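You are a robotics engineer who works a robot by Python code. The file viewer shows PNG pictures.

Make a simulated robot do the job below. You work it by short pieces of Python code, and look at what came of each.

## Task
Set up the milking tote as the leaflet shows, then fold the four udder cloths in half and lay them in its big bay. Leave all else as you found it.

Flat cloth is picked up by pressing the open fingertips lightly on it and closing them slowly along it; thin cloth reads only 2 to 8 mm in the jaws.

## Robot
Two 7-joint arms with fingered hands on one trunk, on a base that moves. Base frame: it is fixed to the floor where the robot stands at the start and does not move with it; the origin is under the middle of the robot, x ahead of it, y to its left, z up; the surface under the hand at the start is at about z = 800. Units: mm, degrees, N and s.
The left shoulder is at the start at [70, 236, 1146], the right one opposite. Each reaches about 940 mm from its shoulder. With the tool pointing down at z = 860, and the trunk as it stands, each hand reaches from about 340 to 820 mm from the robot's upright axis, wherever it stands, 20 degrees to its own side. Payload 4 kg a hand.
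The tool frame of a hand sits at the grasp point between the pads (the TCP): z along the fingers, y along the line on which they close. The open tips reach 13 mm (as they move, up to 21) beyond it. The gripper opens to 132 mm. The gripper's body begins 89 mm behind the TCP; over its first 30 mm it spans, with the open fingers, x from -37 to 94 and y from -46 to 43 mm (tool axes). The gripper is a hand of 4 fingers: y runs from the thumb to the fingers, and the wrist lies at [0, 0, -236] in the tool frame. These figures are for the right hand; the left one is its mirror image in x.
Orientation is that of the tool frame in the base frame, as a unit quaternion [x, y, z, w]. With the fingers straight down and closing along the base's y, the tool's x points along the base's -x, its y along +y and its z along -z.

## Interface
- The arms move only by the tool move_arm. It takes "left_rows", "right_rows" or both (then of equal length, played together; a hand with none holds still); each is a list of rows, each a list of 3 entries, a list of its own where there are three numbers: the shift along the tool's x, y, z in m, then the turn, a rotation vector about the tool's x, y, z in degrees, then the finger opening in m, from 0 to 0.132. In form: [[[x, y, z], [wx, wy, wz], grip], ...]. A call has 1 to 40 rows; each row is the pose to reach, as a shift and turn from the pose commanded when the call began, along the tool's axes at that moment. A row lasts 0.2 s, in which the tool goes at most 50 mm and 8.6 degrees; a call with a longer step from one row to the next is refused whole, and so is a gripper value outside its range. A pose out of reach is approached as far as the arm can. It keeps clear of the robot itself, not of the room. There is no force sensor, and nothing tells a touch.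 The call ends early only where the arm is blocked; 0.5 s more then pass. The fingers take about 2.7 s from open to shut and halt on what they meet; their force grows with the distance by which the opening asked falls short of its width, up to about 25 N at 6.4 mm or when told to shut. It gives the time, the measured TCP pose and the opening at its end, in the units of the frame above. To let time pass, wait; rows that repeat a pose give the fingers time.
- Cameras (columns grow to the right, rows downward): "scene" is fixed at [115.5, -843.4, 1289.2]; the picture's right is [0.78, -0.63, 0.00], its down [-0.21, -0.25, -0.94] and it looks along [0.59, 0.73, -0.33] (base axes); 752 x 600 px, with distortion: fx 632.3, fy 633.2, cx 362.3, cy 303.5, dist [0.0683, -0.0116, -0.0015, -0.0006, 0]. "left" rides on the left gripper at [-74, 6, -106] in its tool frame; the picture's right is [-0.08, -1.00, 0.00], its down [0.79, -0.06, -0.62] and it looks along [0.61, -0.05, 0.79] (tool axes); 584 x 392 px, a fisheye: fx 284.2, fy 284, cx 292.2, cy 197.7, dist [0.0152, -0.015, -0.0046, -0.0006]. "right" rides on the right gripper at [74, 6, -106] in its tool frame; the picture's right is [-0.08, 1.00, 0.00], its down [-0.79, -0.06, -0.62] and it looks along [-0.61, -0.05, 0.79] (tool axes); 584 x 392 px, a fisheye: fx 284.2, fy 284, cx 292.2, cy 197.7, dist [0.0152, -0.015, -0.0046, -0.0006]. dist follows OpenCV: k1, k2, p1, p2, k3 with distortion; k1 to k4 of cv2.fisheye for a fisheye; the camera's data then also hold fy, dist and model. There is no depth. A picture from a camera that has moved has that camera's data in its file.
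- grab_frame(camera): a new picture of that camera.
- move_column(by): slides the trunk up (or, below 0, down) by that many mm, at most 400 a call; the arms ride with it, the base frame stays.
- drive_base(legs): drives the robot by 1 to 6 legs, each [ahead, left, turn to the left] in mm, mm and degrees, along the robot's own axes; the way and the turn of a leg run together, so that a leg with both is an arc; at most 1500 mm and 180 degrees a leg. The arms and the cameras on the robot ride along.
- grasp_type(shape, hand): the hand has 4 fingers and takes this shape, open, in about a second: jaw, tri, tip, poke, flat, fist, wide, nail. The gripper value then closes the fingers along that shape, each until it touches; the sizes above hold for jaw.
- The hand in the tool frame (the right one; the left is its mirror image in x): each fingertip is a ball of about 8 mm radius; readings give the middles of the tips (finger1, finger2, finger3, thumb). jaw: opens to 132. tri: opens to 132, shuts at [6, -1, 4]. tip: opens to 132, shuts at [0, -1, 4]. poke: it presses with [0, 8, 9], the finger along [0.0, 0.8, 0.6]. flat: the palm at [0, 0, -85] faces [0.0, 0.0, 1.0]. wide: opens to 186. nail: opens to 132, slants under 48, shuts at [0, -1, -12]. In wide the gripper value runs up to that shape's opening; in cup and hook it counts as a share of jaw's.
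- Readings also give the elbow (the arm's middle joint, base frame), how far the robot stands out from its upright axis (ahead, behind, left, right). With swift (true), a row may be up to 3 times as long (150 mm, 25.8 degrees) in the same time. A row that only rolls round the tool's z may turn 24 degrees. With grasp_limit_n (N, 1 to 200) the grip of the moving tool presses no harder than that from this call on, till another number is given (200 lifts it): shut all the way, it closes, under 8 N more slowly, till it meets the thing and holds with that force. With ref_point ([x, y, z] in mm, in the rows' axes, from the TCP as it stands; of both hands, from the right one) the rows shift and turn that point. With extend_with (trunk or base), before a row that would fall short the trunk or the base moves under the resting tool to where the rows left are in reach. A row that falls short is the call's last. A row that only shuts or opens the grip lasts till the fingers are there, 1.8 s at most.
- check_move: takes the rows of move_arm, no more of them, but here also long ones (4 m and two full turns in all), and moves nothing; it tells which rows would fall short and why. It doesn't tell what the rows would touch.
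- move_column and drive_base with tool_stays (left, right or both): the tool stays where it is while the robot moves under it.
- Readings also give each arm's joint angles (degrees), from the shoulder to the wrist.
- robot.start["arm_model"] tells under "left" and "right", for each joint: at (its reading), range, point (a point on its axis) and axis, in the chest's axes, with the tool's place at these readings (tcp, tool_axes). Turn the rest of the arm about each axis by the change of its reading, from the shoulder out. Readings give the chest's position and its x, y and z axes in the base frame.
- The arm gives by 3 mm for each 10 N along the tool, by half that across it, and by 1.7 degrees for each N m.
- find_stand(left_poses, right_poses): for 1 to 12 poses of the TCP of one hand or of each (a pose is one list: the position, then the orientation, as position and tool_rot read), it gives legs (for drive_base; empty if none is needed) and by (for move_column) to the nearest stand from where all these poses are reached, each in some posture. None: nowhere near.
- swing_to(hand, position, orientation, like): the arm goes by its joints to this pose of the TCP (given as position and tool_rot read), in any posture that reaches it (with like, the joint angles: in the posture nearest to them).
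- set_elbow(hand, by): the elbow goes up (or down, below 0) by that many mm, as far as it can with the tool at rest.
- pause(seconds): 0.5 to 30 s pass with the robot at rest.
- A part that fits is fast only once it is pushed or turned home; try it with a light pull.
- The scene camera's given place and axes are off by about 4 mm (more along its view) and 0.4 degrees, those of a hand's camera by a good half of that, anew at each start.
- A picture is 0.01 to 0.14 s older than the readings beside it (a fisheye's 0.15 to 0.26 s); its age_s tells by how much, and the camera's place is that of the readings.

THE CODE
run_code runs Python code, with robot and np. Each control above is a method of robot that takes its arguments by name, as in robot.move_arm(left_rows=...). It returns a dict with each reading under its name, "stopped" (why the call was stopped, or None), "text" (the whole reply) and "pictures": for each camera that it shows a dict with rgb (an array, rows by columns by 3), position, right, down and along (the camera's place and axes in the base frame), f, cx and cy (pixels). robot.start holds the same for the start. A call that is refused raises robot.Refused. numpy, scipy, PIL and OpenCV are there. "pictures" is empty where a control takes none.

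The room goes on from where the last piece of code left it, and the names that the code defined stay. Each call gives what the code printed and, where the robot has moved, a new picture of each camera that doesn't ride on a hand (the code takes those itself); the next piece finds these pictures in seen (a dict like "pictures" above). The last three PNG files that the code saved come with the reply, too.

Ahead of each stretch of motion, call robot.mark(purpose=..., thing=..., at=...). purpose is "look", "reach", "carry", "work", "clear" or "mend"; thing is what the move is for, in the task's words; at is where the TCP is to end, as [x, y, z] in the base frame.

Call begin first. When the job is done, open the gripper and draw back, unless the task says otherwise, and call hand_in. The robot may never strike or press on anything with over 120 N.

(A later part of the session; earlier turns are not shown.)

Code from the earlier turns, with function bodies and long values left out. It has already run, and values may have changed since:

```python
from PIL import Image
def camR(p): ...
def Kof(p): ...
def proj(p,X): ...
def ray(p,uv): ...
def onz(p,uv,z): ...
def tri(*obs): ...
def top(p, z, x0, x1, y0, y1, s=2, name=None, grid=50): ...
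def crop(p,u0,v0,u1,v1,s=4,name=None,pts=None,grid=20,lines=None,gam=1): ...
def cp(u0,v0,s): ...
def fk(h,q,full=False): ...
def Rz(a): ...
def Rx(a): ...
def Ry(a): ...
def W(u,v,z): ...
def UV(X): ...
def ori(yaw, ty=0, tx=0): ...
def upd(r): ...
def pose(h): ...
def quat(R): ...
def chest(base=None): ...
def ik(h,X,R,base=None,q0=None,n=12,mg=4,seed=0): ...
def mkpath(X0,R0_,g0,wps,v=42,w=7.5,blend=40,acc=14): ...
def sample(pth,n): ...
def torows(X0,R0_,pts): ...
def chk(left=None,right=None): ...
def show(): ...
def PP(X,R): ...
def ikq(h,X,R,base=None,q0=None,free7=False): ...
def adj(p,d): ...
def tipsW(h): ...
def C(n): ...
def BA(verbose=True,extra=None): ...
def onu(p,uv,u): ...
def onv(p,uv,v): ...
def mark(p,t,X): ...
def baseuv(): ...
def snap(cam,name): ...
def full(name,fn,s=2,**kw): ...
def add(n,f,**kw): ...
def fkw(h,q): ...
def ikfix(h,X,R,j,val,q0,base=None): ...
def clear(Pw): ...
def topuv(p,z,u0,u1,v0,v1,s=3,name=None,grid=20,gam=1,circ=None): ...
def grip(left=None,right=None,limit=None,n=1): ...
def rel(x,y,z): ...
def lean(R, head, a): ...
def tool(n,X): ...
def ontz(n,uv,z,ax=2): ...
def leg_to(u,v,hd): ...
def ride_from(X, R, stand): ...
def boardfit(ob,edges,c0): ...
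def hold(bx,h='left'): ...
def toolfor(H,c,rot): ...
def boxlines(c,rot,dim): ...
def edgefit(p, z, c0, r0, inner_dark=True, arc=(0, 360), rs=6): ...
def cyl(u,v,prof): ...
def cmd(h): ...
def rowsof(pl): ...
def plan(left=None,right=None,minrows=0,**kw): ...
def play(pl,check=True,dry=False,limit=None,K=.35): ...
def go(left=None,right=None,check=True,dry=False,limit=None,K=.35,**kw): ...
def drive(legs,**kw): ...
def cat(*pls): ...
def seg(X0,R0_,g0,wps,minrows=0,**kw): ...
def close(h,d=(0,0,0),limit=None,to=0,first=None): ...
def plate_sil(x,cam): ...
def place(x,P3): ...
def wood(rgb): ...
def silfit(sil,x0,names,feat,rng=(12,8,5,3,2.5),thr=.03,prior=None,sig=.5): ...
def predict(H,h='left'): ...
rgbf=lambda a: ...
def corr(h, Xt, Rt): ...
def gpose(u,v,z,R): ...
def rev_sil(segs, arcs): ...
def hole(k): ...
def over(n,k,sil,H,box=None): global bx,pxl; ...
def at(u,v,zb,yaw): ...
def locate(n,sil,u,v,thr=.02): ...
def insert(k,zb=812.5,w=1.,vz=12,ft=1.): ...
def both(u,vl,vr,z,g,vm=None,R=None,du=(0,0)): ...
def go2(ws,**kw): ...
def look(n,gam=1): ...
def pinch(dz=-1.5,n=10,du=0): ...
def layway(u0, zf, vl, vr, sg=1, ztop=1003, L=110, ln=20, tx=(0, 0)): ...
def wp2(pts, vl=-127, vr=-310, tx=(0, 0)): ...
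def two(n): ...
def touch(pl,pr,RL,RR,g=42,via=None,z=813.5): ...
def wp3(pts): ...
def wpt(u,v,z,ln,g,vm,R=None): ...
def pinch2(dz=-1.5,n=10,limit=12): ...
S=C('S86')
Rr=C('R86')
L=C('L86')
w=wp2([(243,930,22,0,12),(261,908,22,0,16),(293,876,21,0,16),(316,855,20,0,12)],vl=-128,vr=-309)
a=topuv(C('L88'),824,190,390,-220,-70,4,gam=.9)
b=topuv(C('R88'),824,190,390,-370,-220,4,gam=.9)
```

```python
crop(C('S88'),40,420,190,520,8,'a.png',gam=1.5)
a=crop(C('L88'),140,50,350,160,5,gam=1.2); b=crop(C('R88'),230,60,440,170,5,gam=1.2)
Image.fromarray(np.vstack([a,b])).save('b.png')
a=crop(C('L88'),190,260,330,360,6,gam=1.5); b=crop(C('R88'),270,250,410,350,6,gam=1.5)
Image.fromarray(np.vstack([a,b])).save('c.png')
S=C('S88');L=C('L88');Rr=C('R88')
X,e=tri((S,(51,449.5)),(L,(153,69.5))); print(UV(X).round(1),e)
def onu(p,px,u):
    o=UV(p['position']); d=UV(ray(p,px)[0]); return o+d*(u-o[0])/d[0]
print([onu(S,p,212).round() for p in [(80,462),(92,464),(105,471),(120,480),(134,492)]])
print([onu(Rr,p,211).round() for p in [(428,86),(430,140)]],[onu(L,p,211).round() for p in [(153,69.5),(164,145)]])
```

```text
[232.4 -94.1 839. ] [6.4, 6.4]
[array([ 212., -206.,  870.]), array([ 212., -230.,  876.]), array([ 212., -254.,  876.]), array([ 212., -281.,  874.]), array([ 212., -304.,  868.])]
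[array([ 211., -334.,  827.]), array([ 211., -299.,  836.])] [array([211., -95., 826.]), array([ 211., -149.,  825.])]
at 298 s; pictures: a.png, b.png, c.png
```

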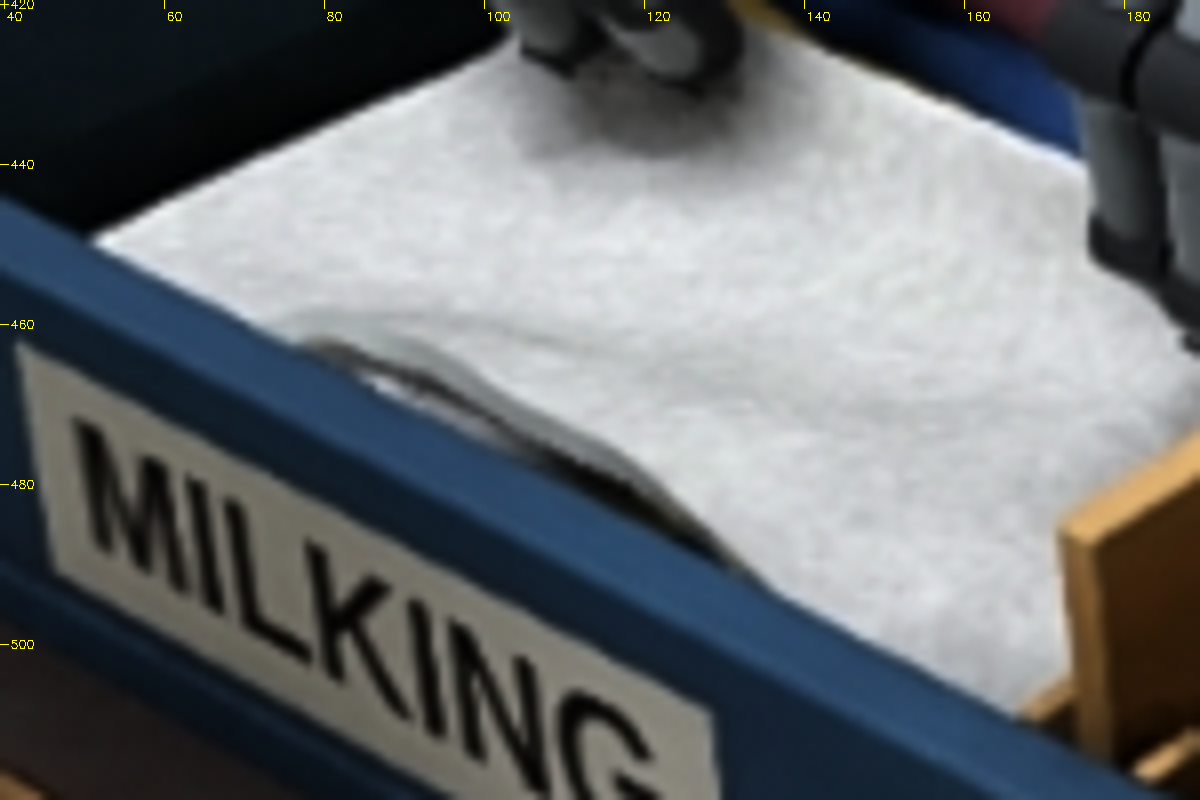

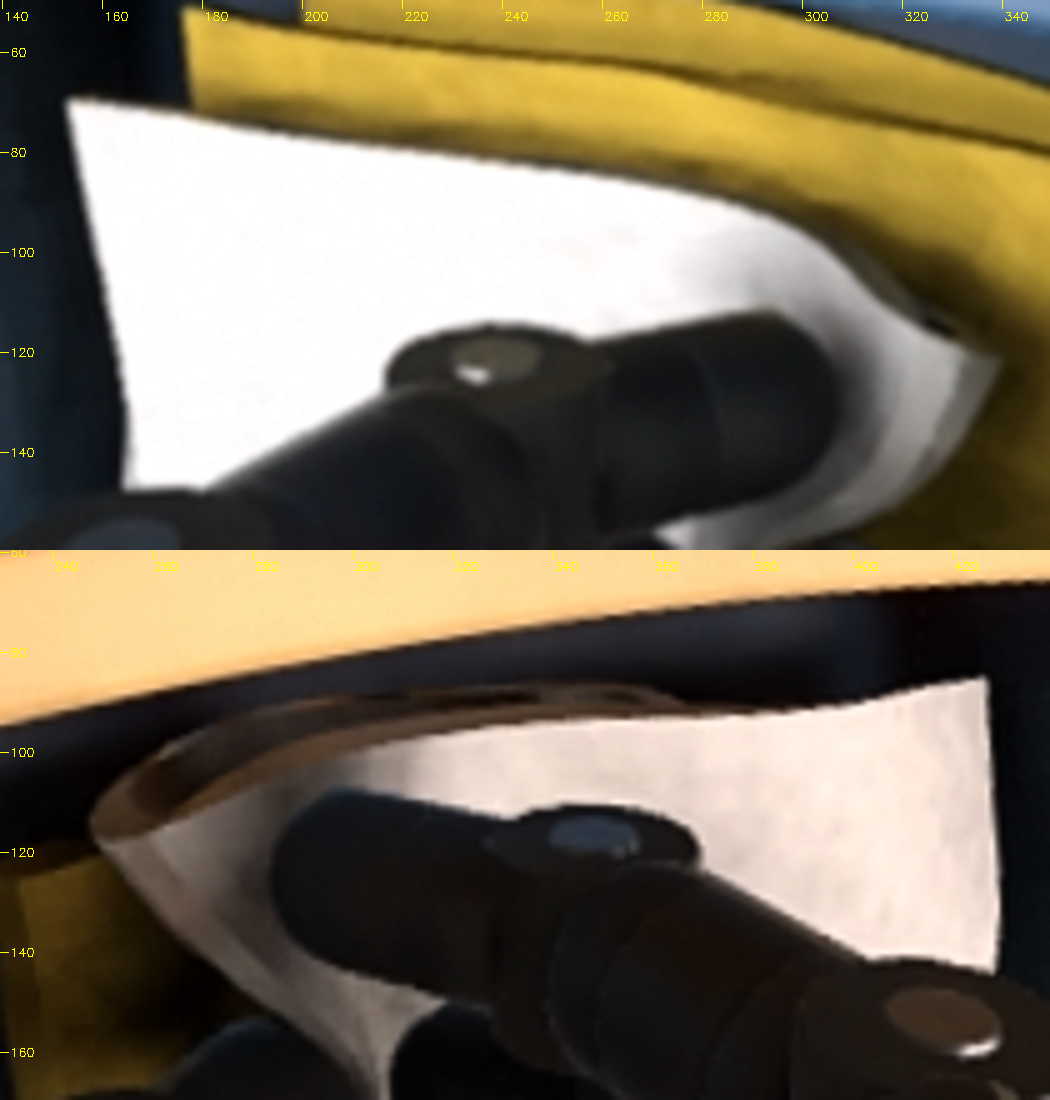

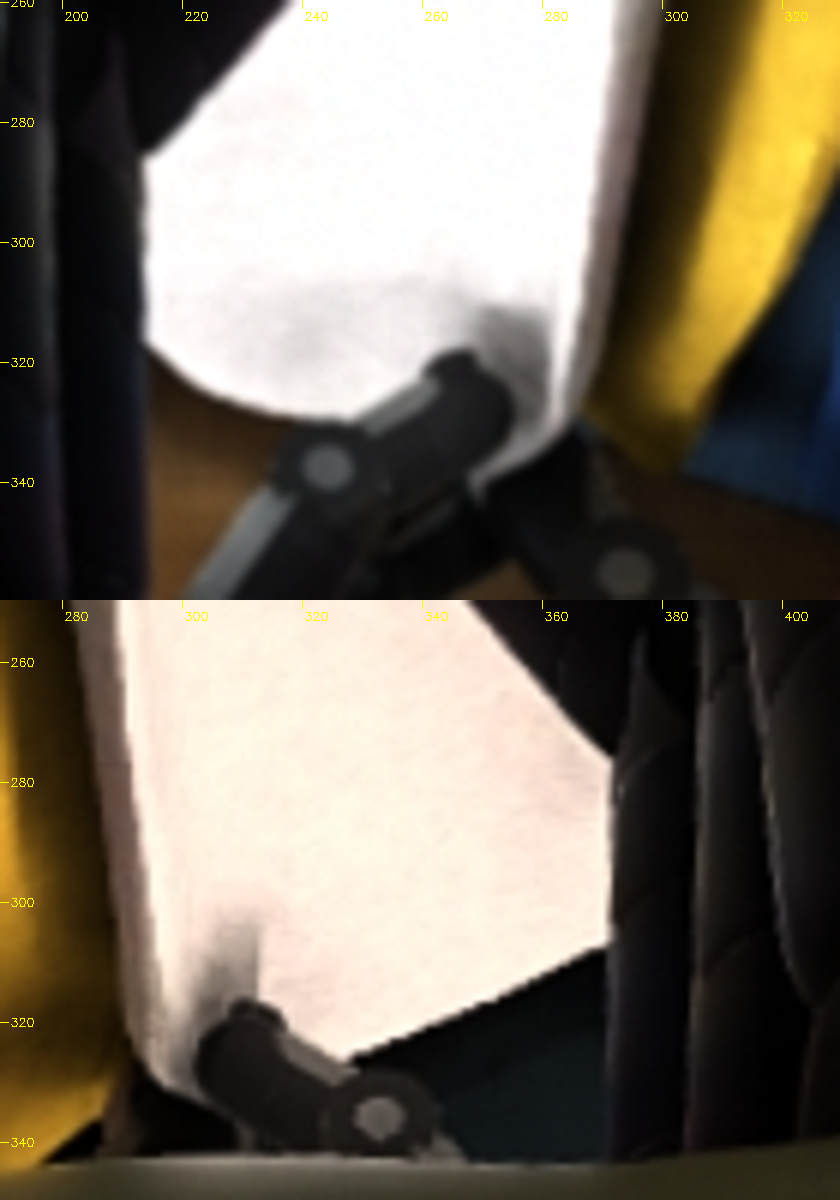

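```python
w=wp2([(340,858,14,0,8)],vl=-127,vr=-309)
go(left=w['left'],right=w['right'])
look('89',gam=1)
a=topuv(C('L89'),826,190,390,-220,-70,4,gam=1.1); b=topuv(C('R89'),826,190,390,-370,-220,4,gam=1.1)
Image.fromarray(np.hstack([a,b])).save('b.png')
crop(C('S89'),40,400,220,520,7,'c.png',gam=1.4)
```

```text
left rows 5 err [ 0.6 -2.8  0. ] [0.11 0.1  0.18] stopped None
right rows 5 err [-0.6 -0.3  0.3] [0.17 0.02 0.1 ] stopped None
left 2.0 [[-23.0, 2.5, 2.8], [-0.2, 12.0, 6.1], [23.2, 5.2, 3.7], [-0.4, -5.6, 1.2]]
right 3.0 [[23.4, 4.1, 4.4], [-0.1, 13.2, 5.3], [-23.2, 5.3, 4.1], [-0.3, -5.7, 1.1]]
at 299 s; pictures: scene, a.png, b.png, c.png
```

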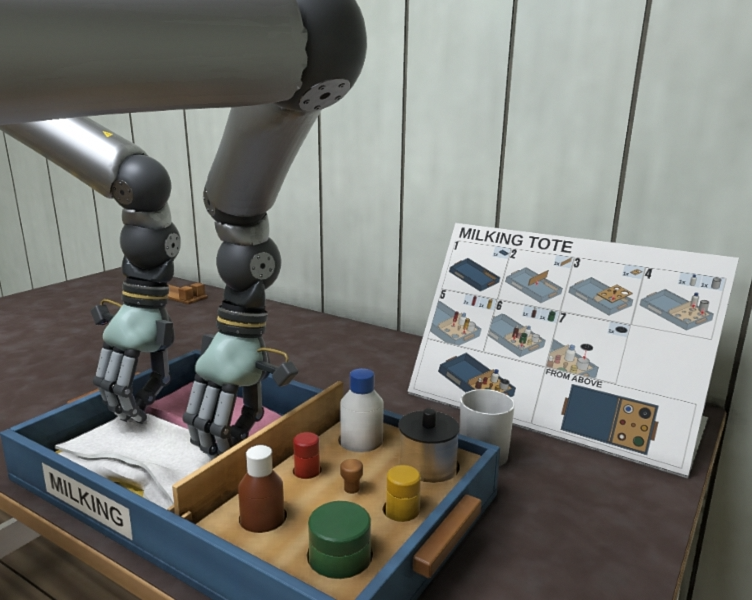

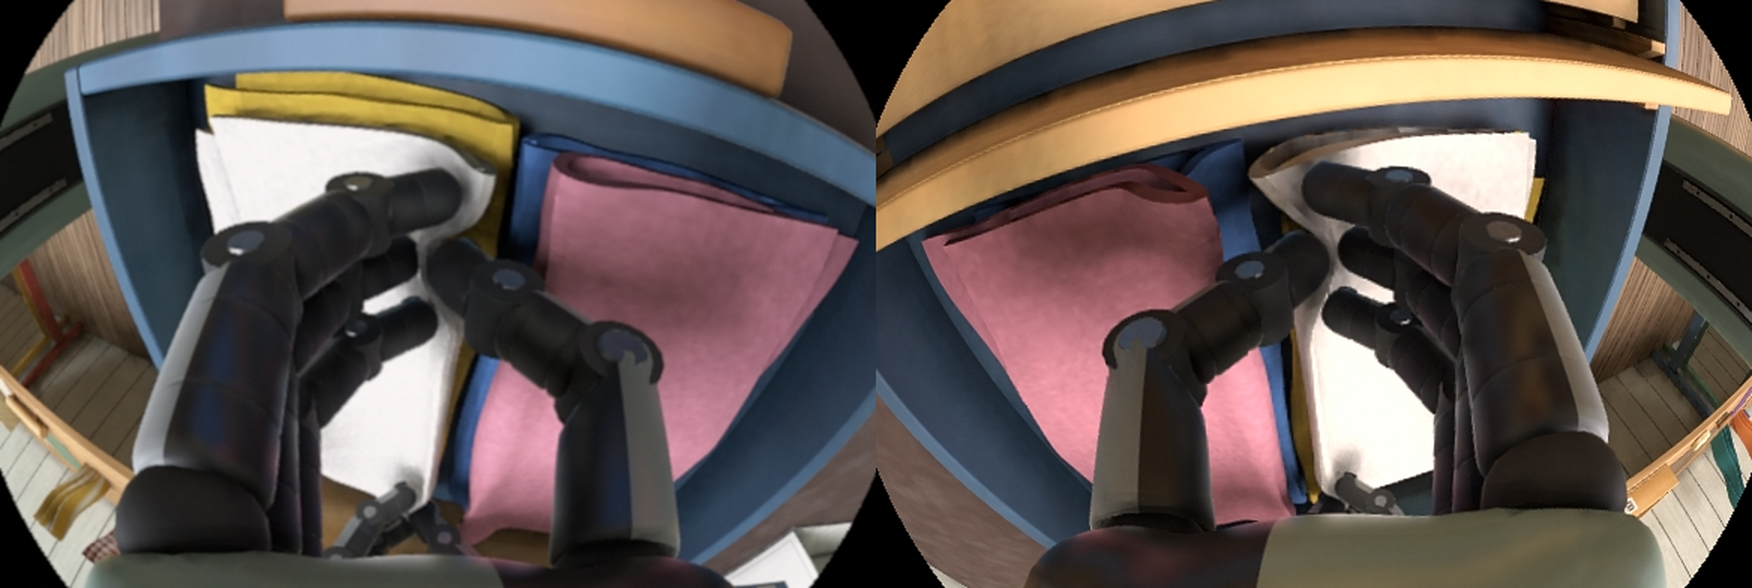

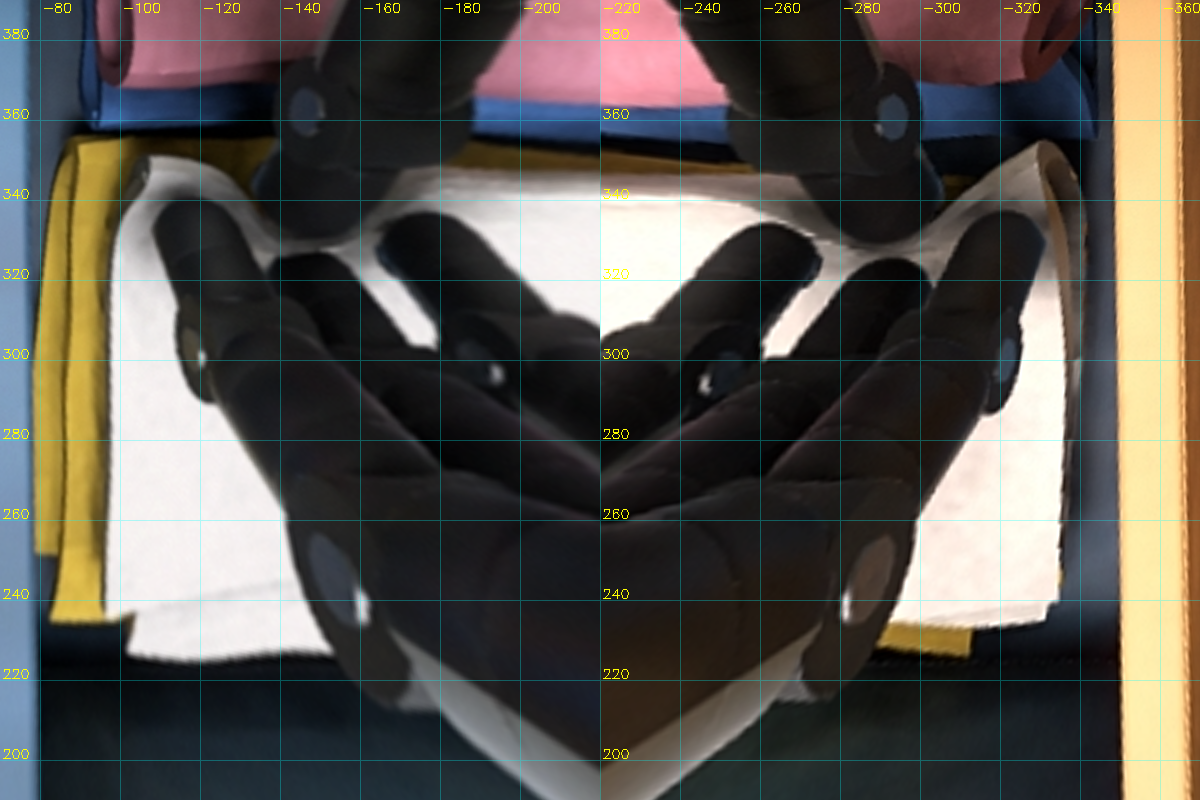

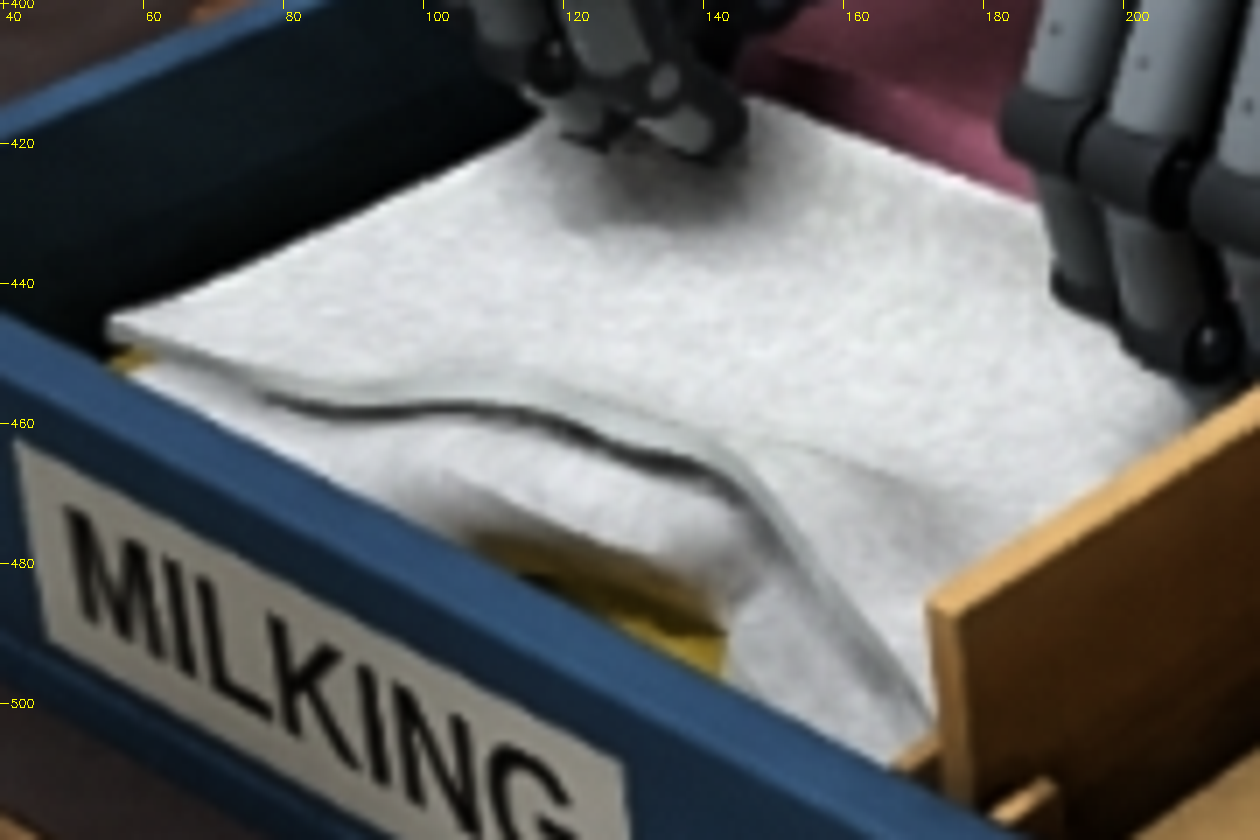

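```python
mark('mend','white udder cloth: free the rolled-under edge',W(342,-218,858))
w=wp2([(315,905,17,0,22),(262,974,20,0,22),(214,976,22,0,14)],vl=-126,vr=-309)
go(left=w['left'],right=w['right'],blend=20,acc=10)
look('90',gam=.9)
crop(C('S90'),20,300,260,540,4,'b.png',gam=.9)
a=crop(C('L90'),260,30,420,300,4,gam=.9); b=crop(C('R90'),170,30,330,300,4,gam=.9)
Image.fromarray(np.hstack([a,b])).save('c.png')
```

```text
left rows 12 err [ 1.  -0.8  0.6] [-0.33  0.04  0.03] stopped None
right rows 12 err [-1.1  0.2 -0.2] [-0.25 -0.47 -0.08] stopped None
left 2.0 [[-23.0, 2.5, 2.8], [-0.2, 12.0, 6.1], [23.1, 6.5, 4.6], [-0.4, -5.6, 1.2]]
right 2.8 [[23.4, 4.1, 4.4], [-0.1, 13.2, 5.3], [-22.5, 5.9, 4.1], [-0.3, -5.7, 1.1]]
at 302 s; pictures: scene, a.png, b.png, c.png
```

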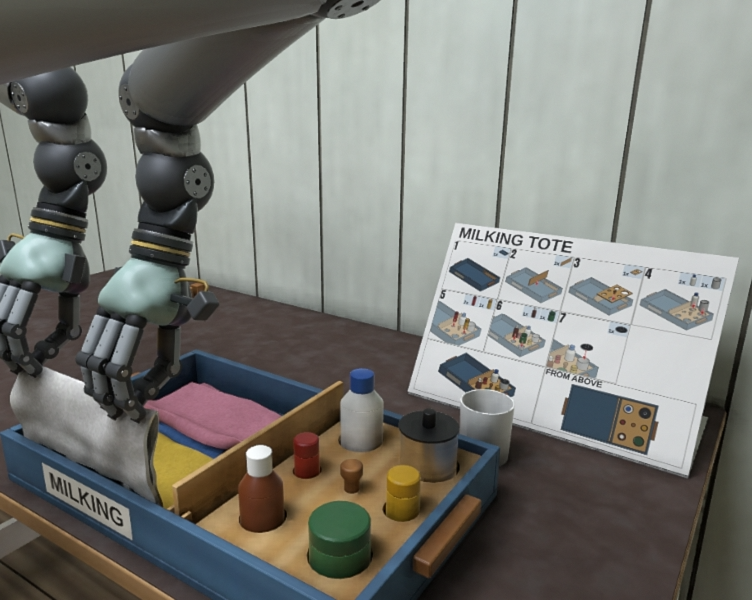

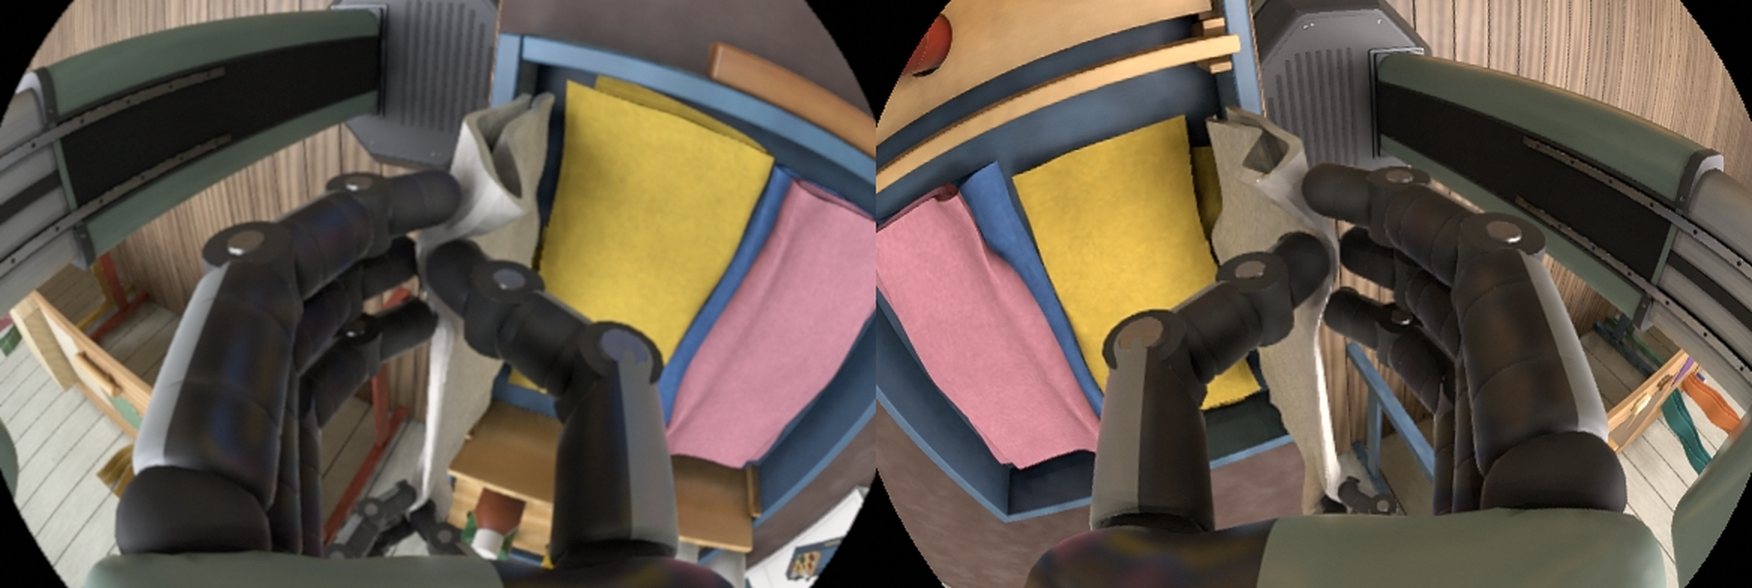

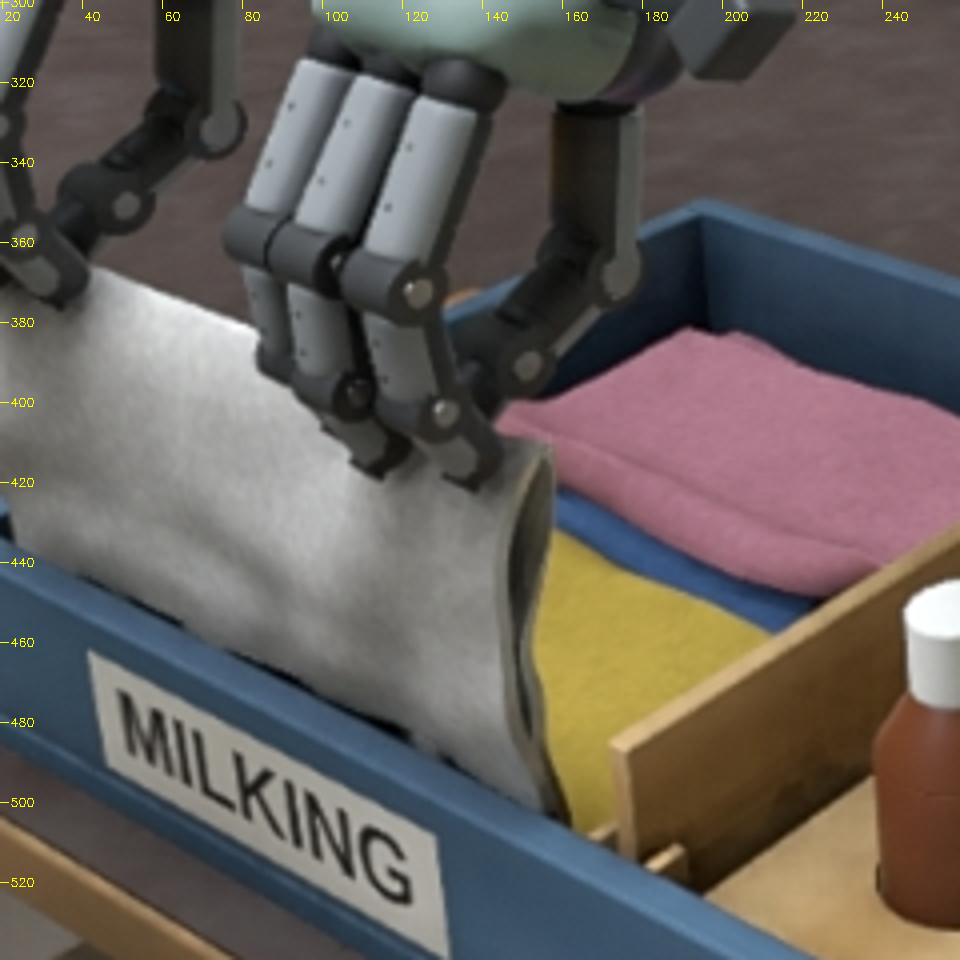

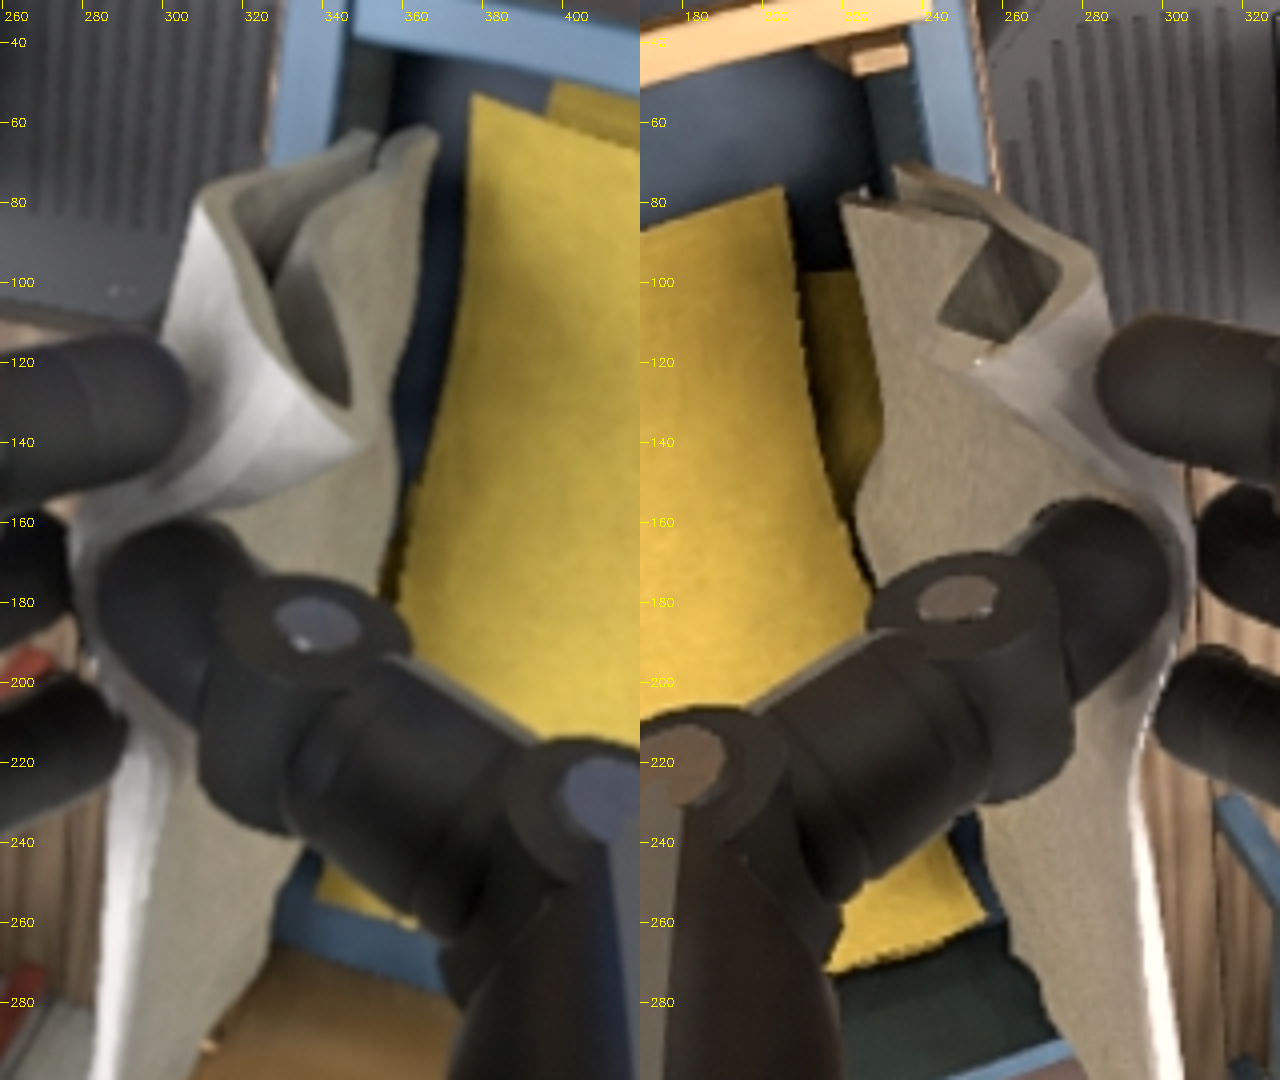

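```python
L=C('L90');Rr=C('R90')
for z in (830,838):
    print(z,[UV(onz(L,p,z)).round()[:2].tolist() for p in [(368,64),(363,105),(357,130),(359,148),(354,175),(333,243)]],[UV(onz(Rr,p,z)).round()[:2].tolist() for p in [(220,79),(230,135),(223,157),(229,176),(254,235),(261,262)]])
print('yellow',[UV(onz(L,p,818)).round()[:2].tolist() for p in [(377,53),(398,50),(516,104)]],[UV(onz(Rr,p,818)).round()[:2].tolist() for p in [(205,76),(224,97),(91,117)]])
a=topuv(L,818,190,400,-220,-60,4,gam=.8); b=topuv(Rr,818,190,400,-370,-220,4,gam=.8)
Image.fromarray(np.hstack([a,b])).save('a.png')
```

```text
830 [[221.0, -94.0], [223.0, -131.0], [222.0, -156.0], [227.0, -174.0], [229.0, -204.0], [224.0, -306.0]] [[224.0, -328.0], [225.0, -273.0], [236.0, -253.0], [235.0, -230.0], [224.0, -140.0], [224.0, -88.0]]
838 [[222.0, -93.0], [224.0, -129.0], [223.0, -153.0], [228.0, -170.0], [229.0, -199.0], [225.0, -297.0]] [[224.0, -330.0], [226.0, -277.0], [236.0, -257.0], [235.0, -235.0], [225.0, -148.0], [225.0, -97.0]]
yellow [[225.0, -84.0], [243.0, -77.0], [359.0, -89.0]] [[235.0, -331.0], [222.0, -307.0], [347.0, -328.0]]
at 302 s; pictures: a.png
```

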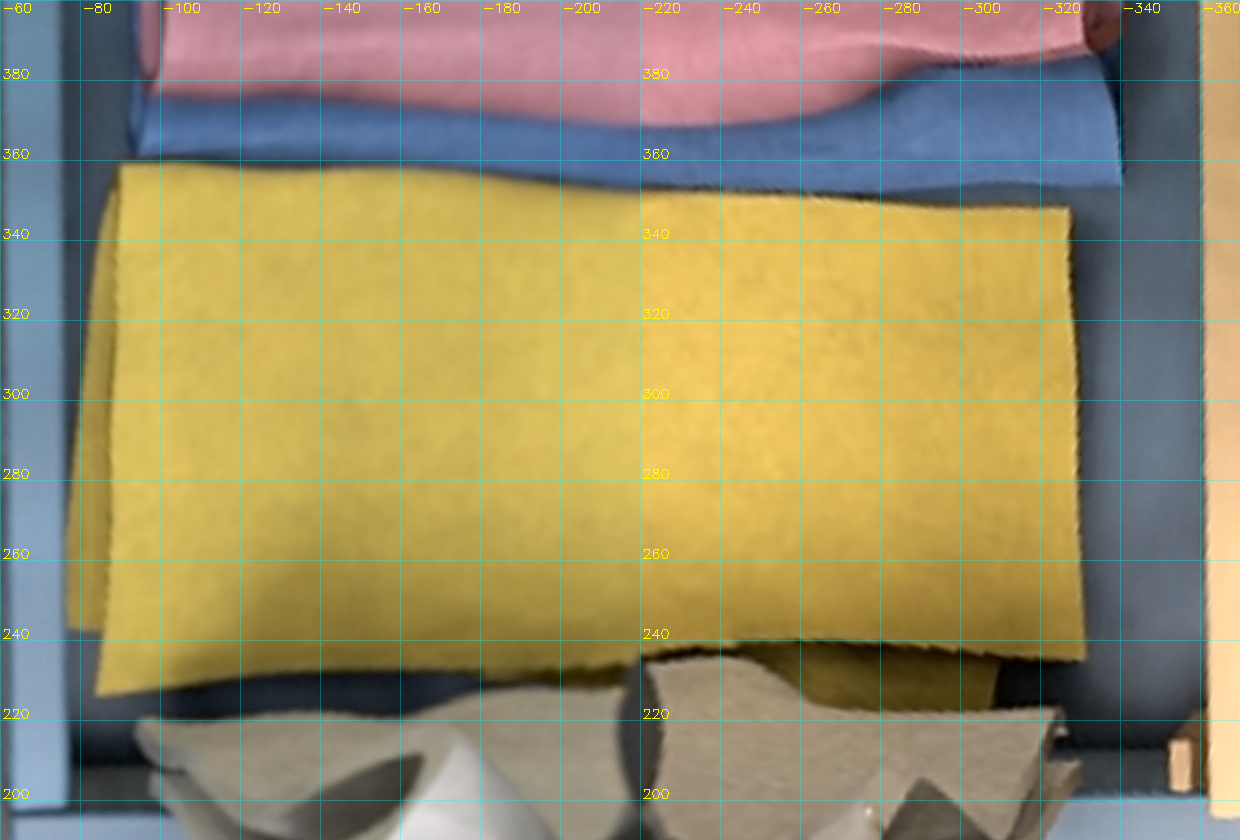

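```python
w=wp2([(226,965,22,0,10),(254,958,22,0,12),(282,936,21,0,16),(315,898,17,0,16),(344,862,11,0,12)],vl=-125,vr=-308)
go(left=w['left'],right=w['right'],blend=12)
look('91',gam=1)
a=topuv(C('L91'),826,190,390,-220,-70,4,gam=1.1); b=topuv(C('R91'),826,190,390,-370,-220,4,gam=1.1)
Image.fromarray(np.hstack([a,b])).save('b.png')
crop(C('S91'),40,400,220,520,7,'c.png',gam=1.4)
```

```text
left rows 14 err [-1.3 -0.1 -0.3] [-0.26  0.27 -0.15] stopped None
right rows 14 err [-0.6 -0.3 -0.6] [0.25 0.21 0.05] stopped None
left 2.0 [[-23.0, 2.5, 2.8], [-0.2, 12.0, 6.1], [23.1, 6.5, 4.6], [0.2, -5.3, 2.3]]
right 2.8 [[23.4, 4.1, 4.4], [-0.1, 13.2, 5.3], [-22.5, 5.9, 4.1], [0.3, -6.9, 0.7]]
at 305 s; pictures: scene, a.png, b.png, c.png
```

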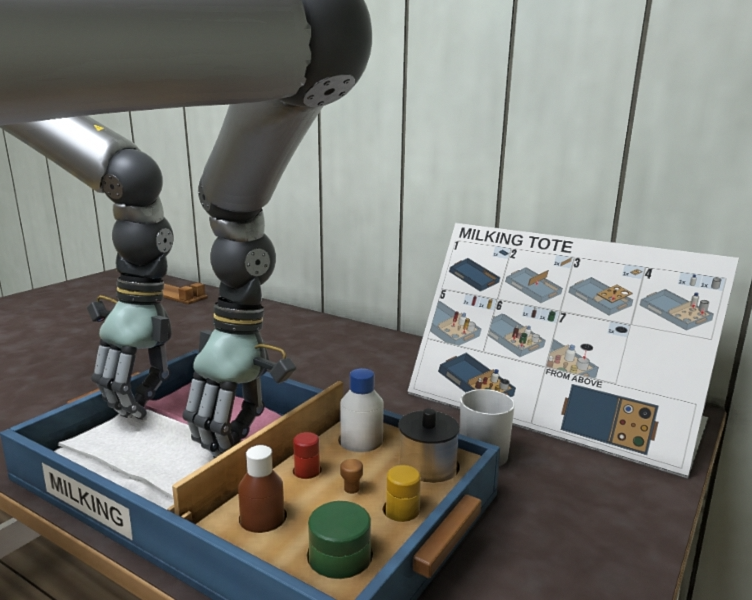

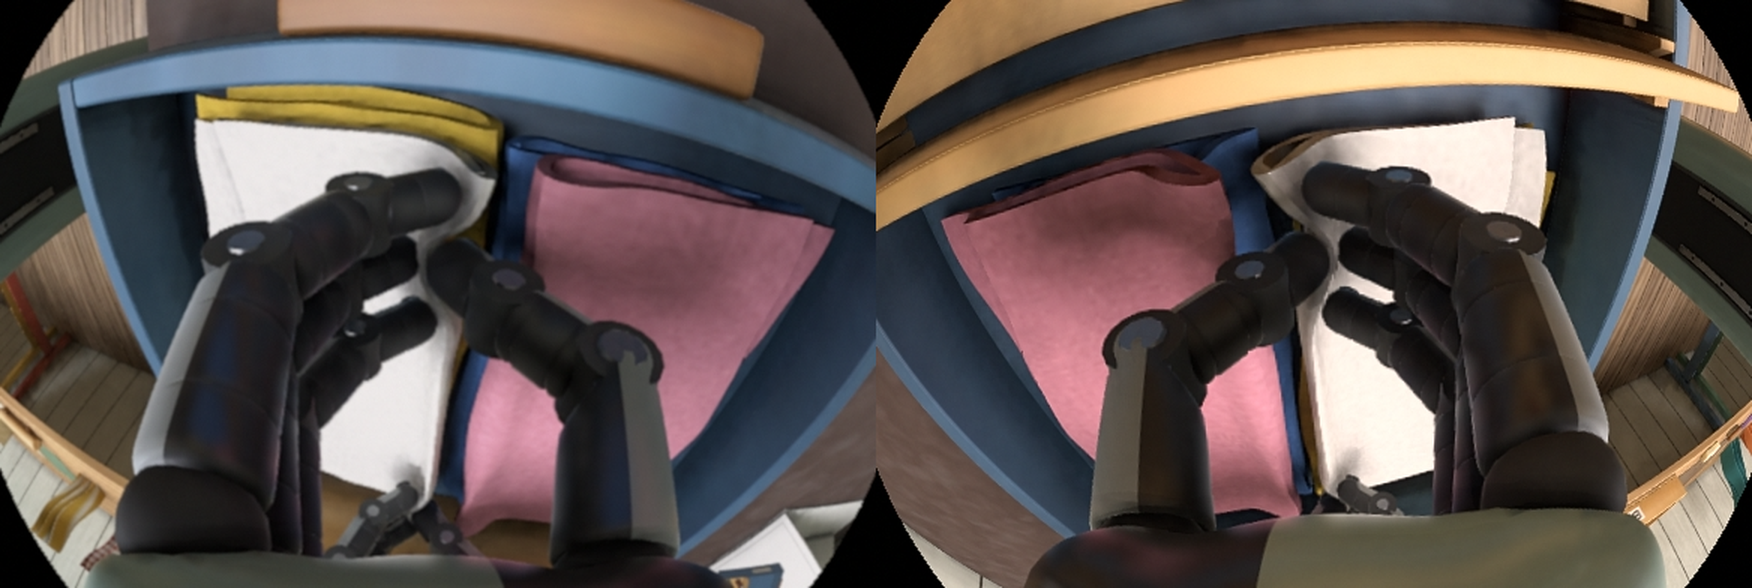

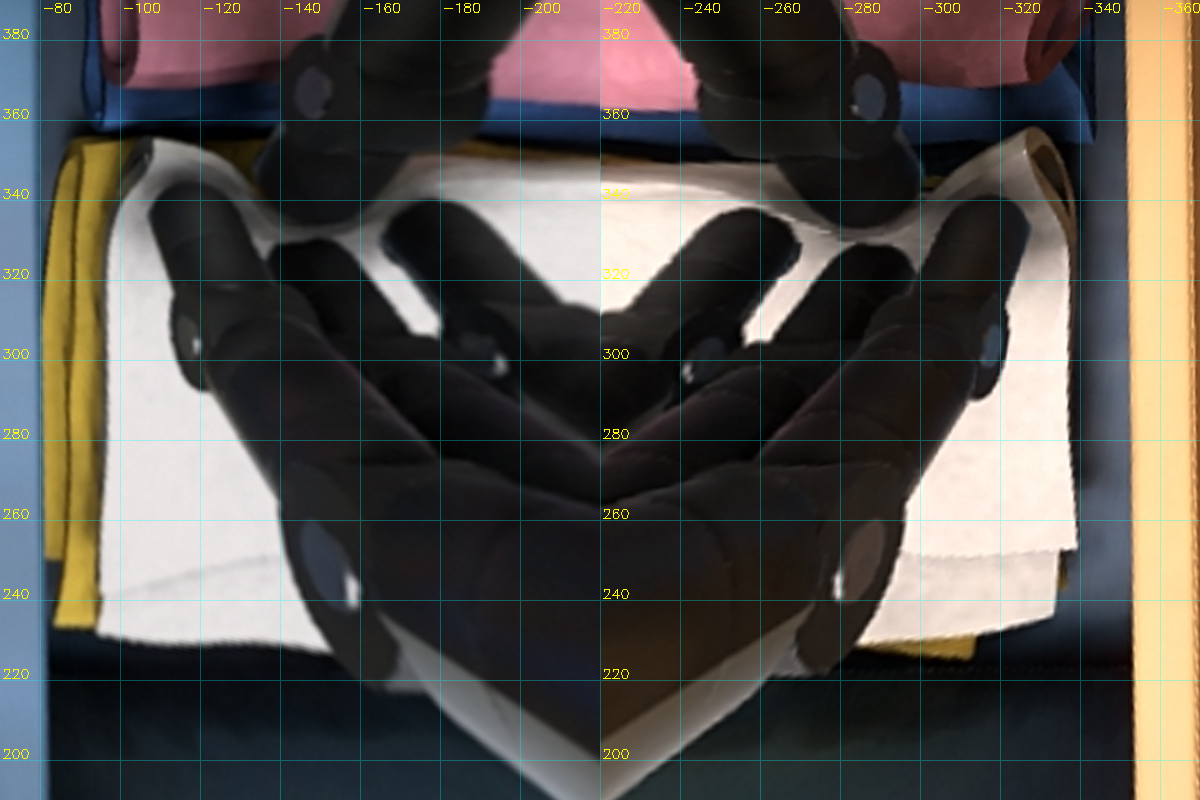

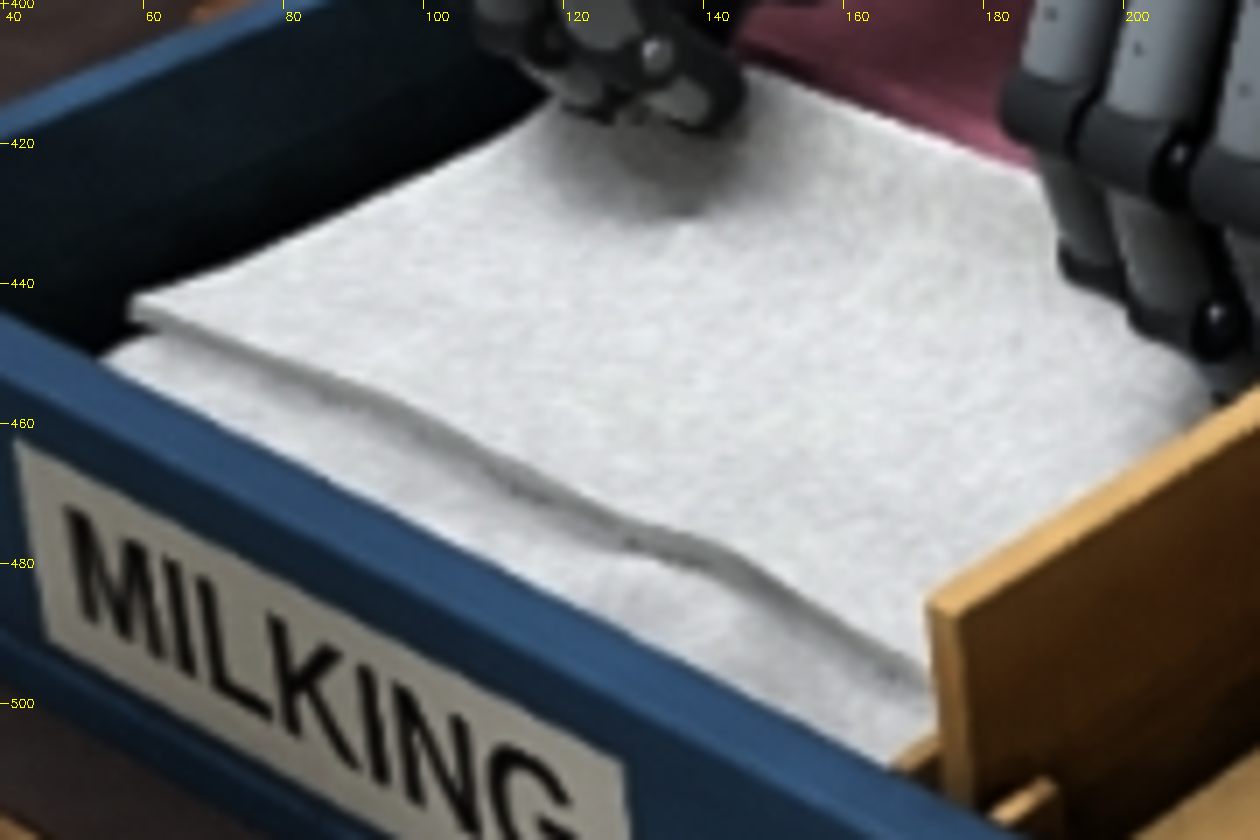

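```python
w=wp2([(312,898,17,0,22),(262,936,22,0,18),(274,913,22,0,14),(302,883,20,0,16),(328,861,16,0,12)],vl=-125,vr=-308)
pl1=plan(left=w['left'][:2],right=w['right'][:2],blend=16,acc=10)
# plan the way down from the turning point and play both as one call
pl={}
for h in('left','right'):
    X,R,g=pl1[h][-1]; p=mkpath(X,R,0,w[h][2:],blend=14,acc=10)
    pl[h]=pl1[h]+sample(p,10)
play(pl)
look('92',gam=1)
a=topuv(C('L92'),828,190,390,-220,-70,4,gam=1.1); b=topuv(C('R92'),828,190,390,-370,-220,4,gam=1.1)
Image.fromarray(np.hstack([a,b])).save('b.png')
crop(C('S92'),40,400,220,520,7,'c.png',gam=1.4)
```

```text
left rows 18 err [-1.  -0.2 -0.8] [-0.27 -0.02  0.18] stopped None
right rows 18 err [-0.  -0.   0.4] [0.17 0.33 0.05] stopped None
left 2.0 [[-23.0, 2.5, 2.8], [-0.2, 12.0, 6.1], [23.1, 6.5, 4.6], [0.4, -5.3, 1.5]]
right 2.8 [[23.4, 4.1, 4.4], [-0.1, 13.2, 5.3], [-22.5, 5.9, 4.1], [0.8, -5.9, 1.5]]
at 309 s; pictures: scene, a.png, b.png, c.png
```

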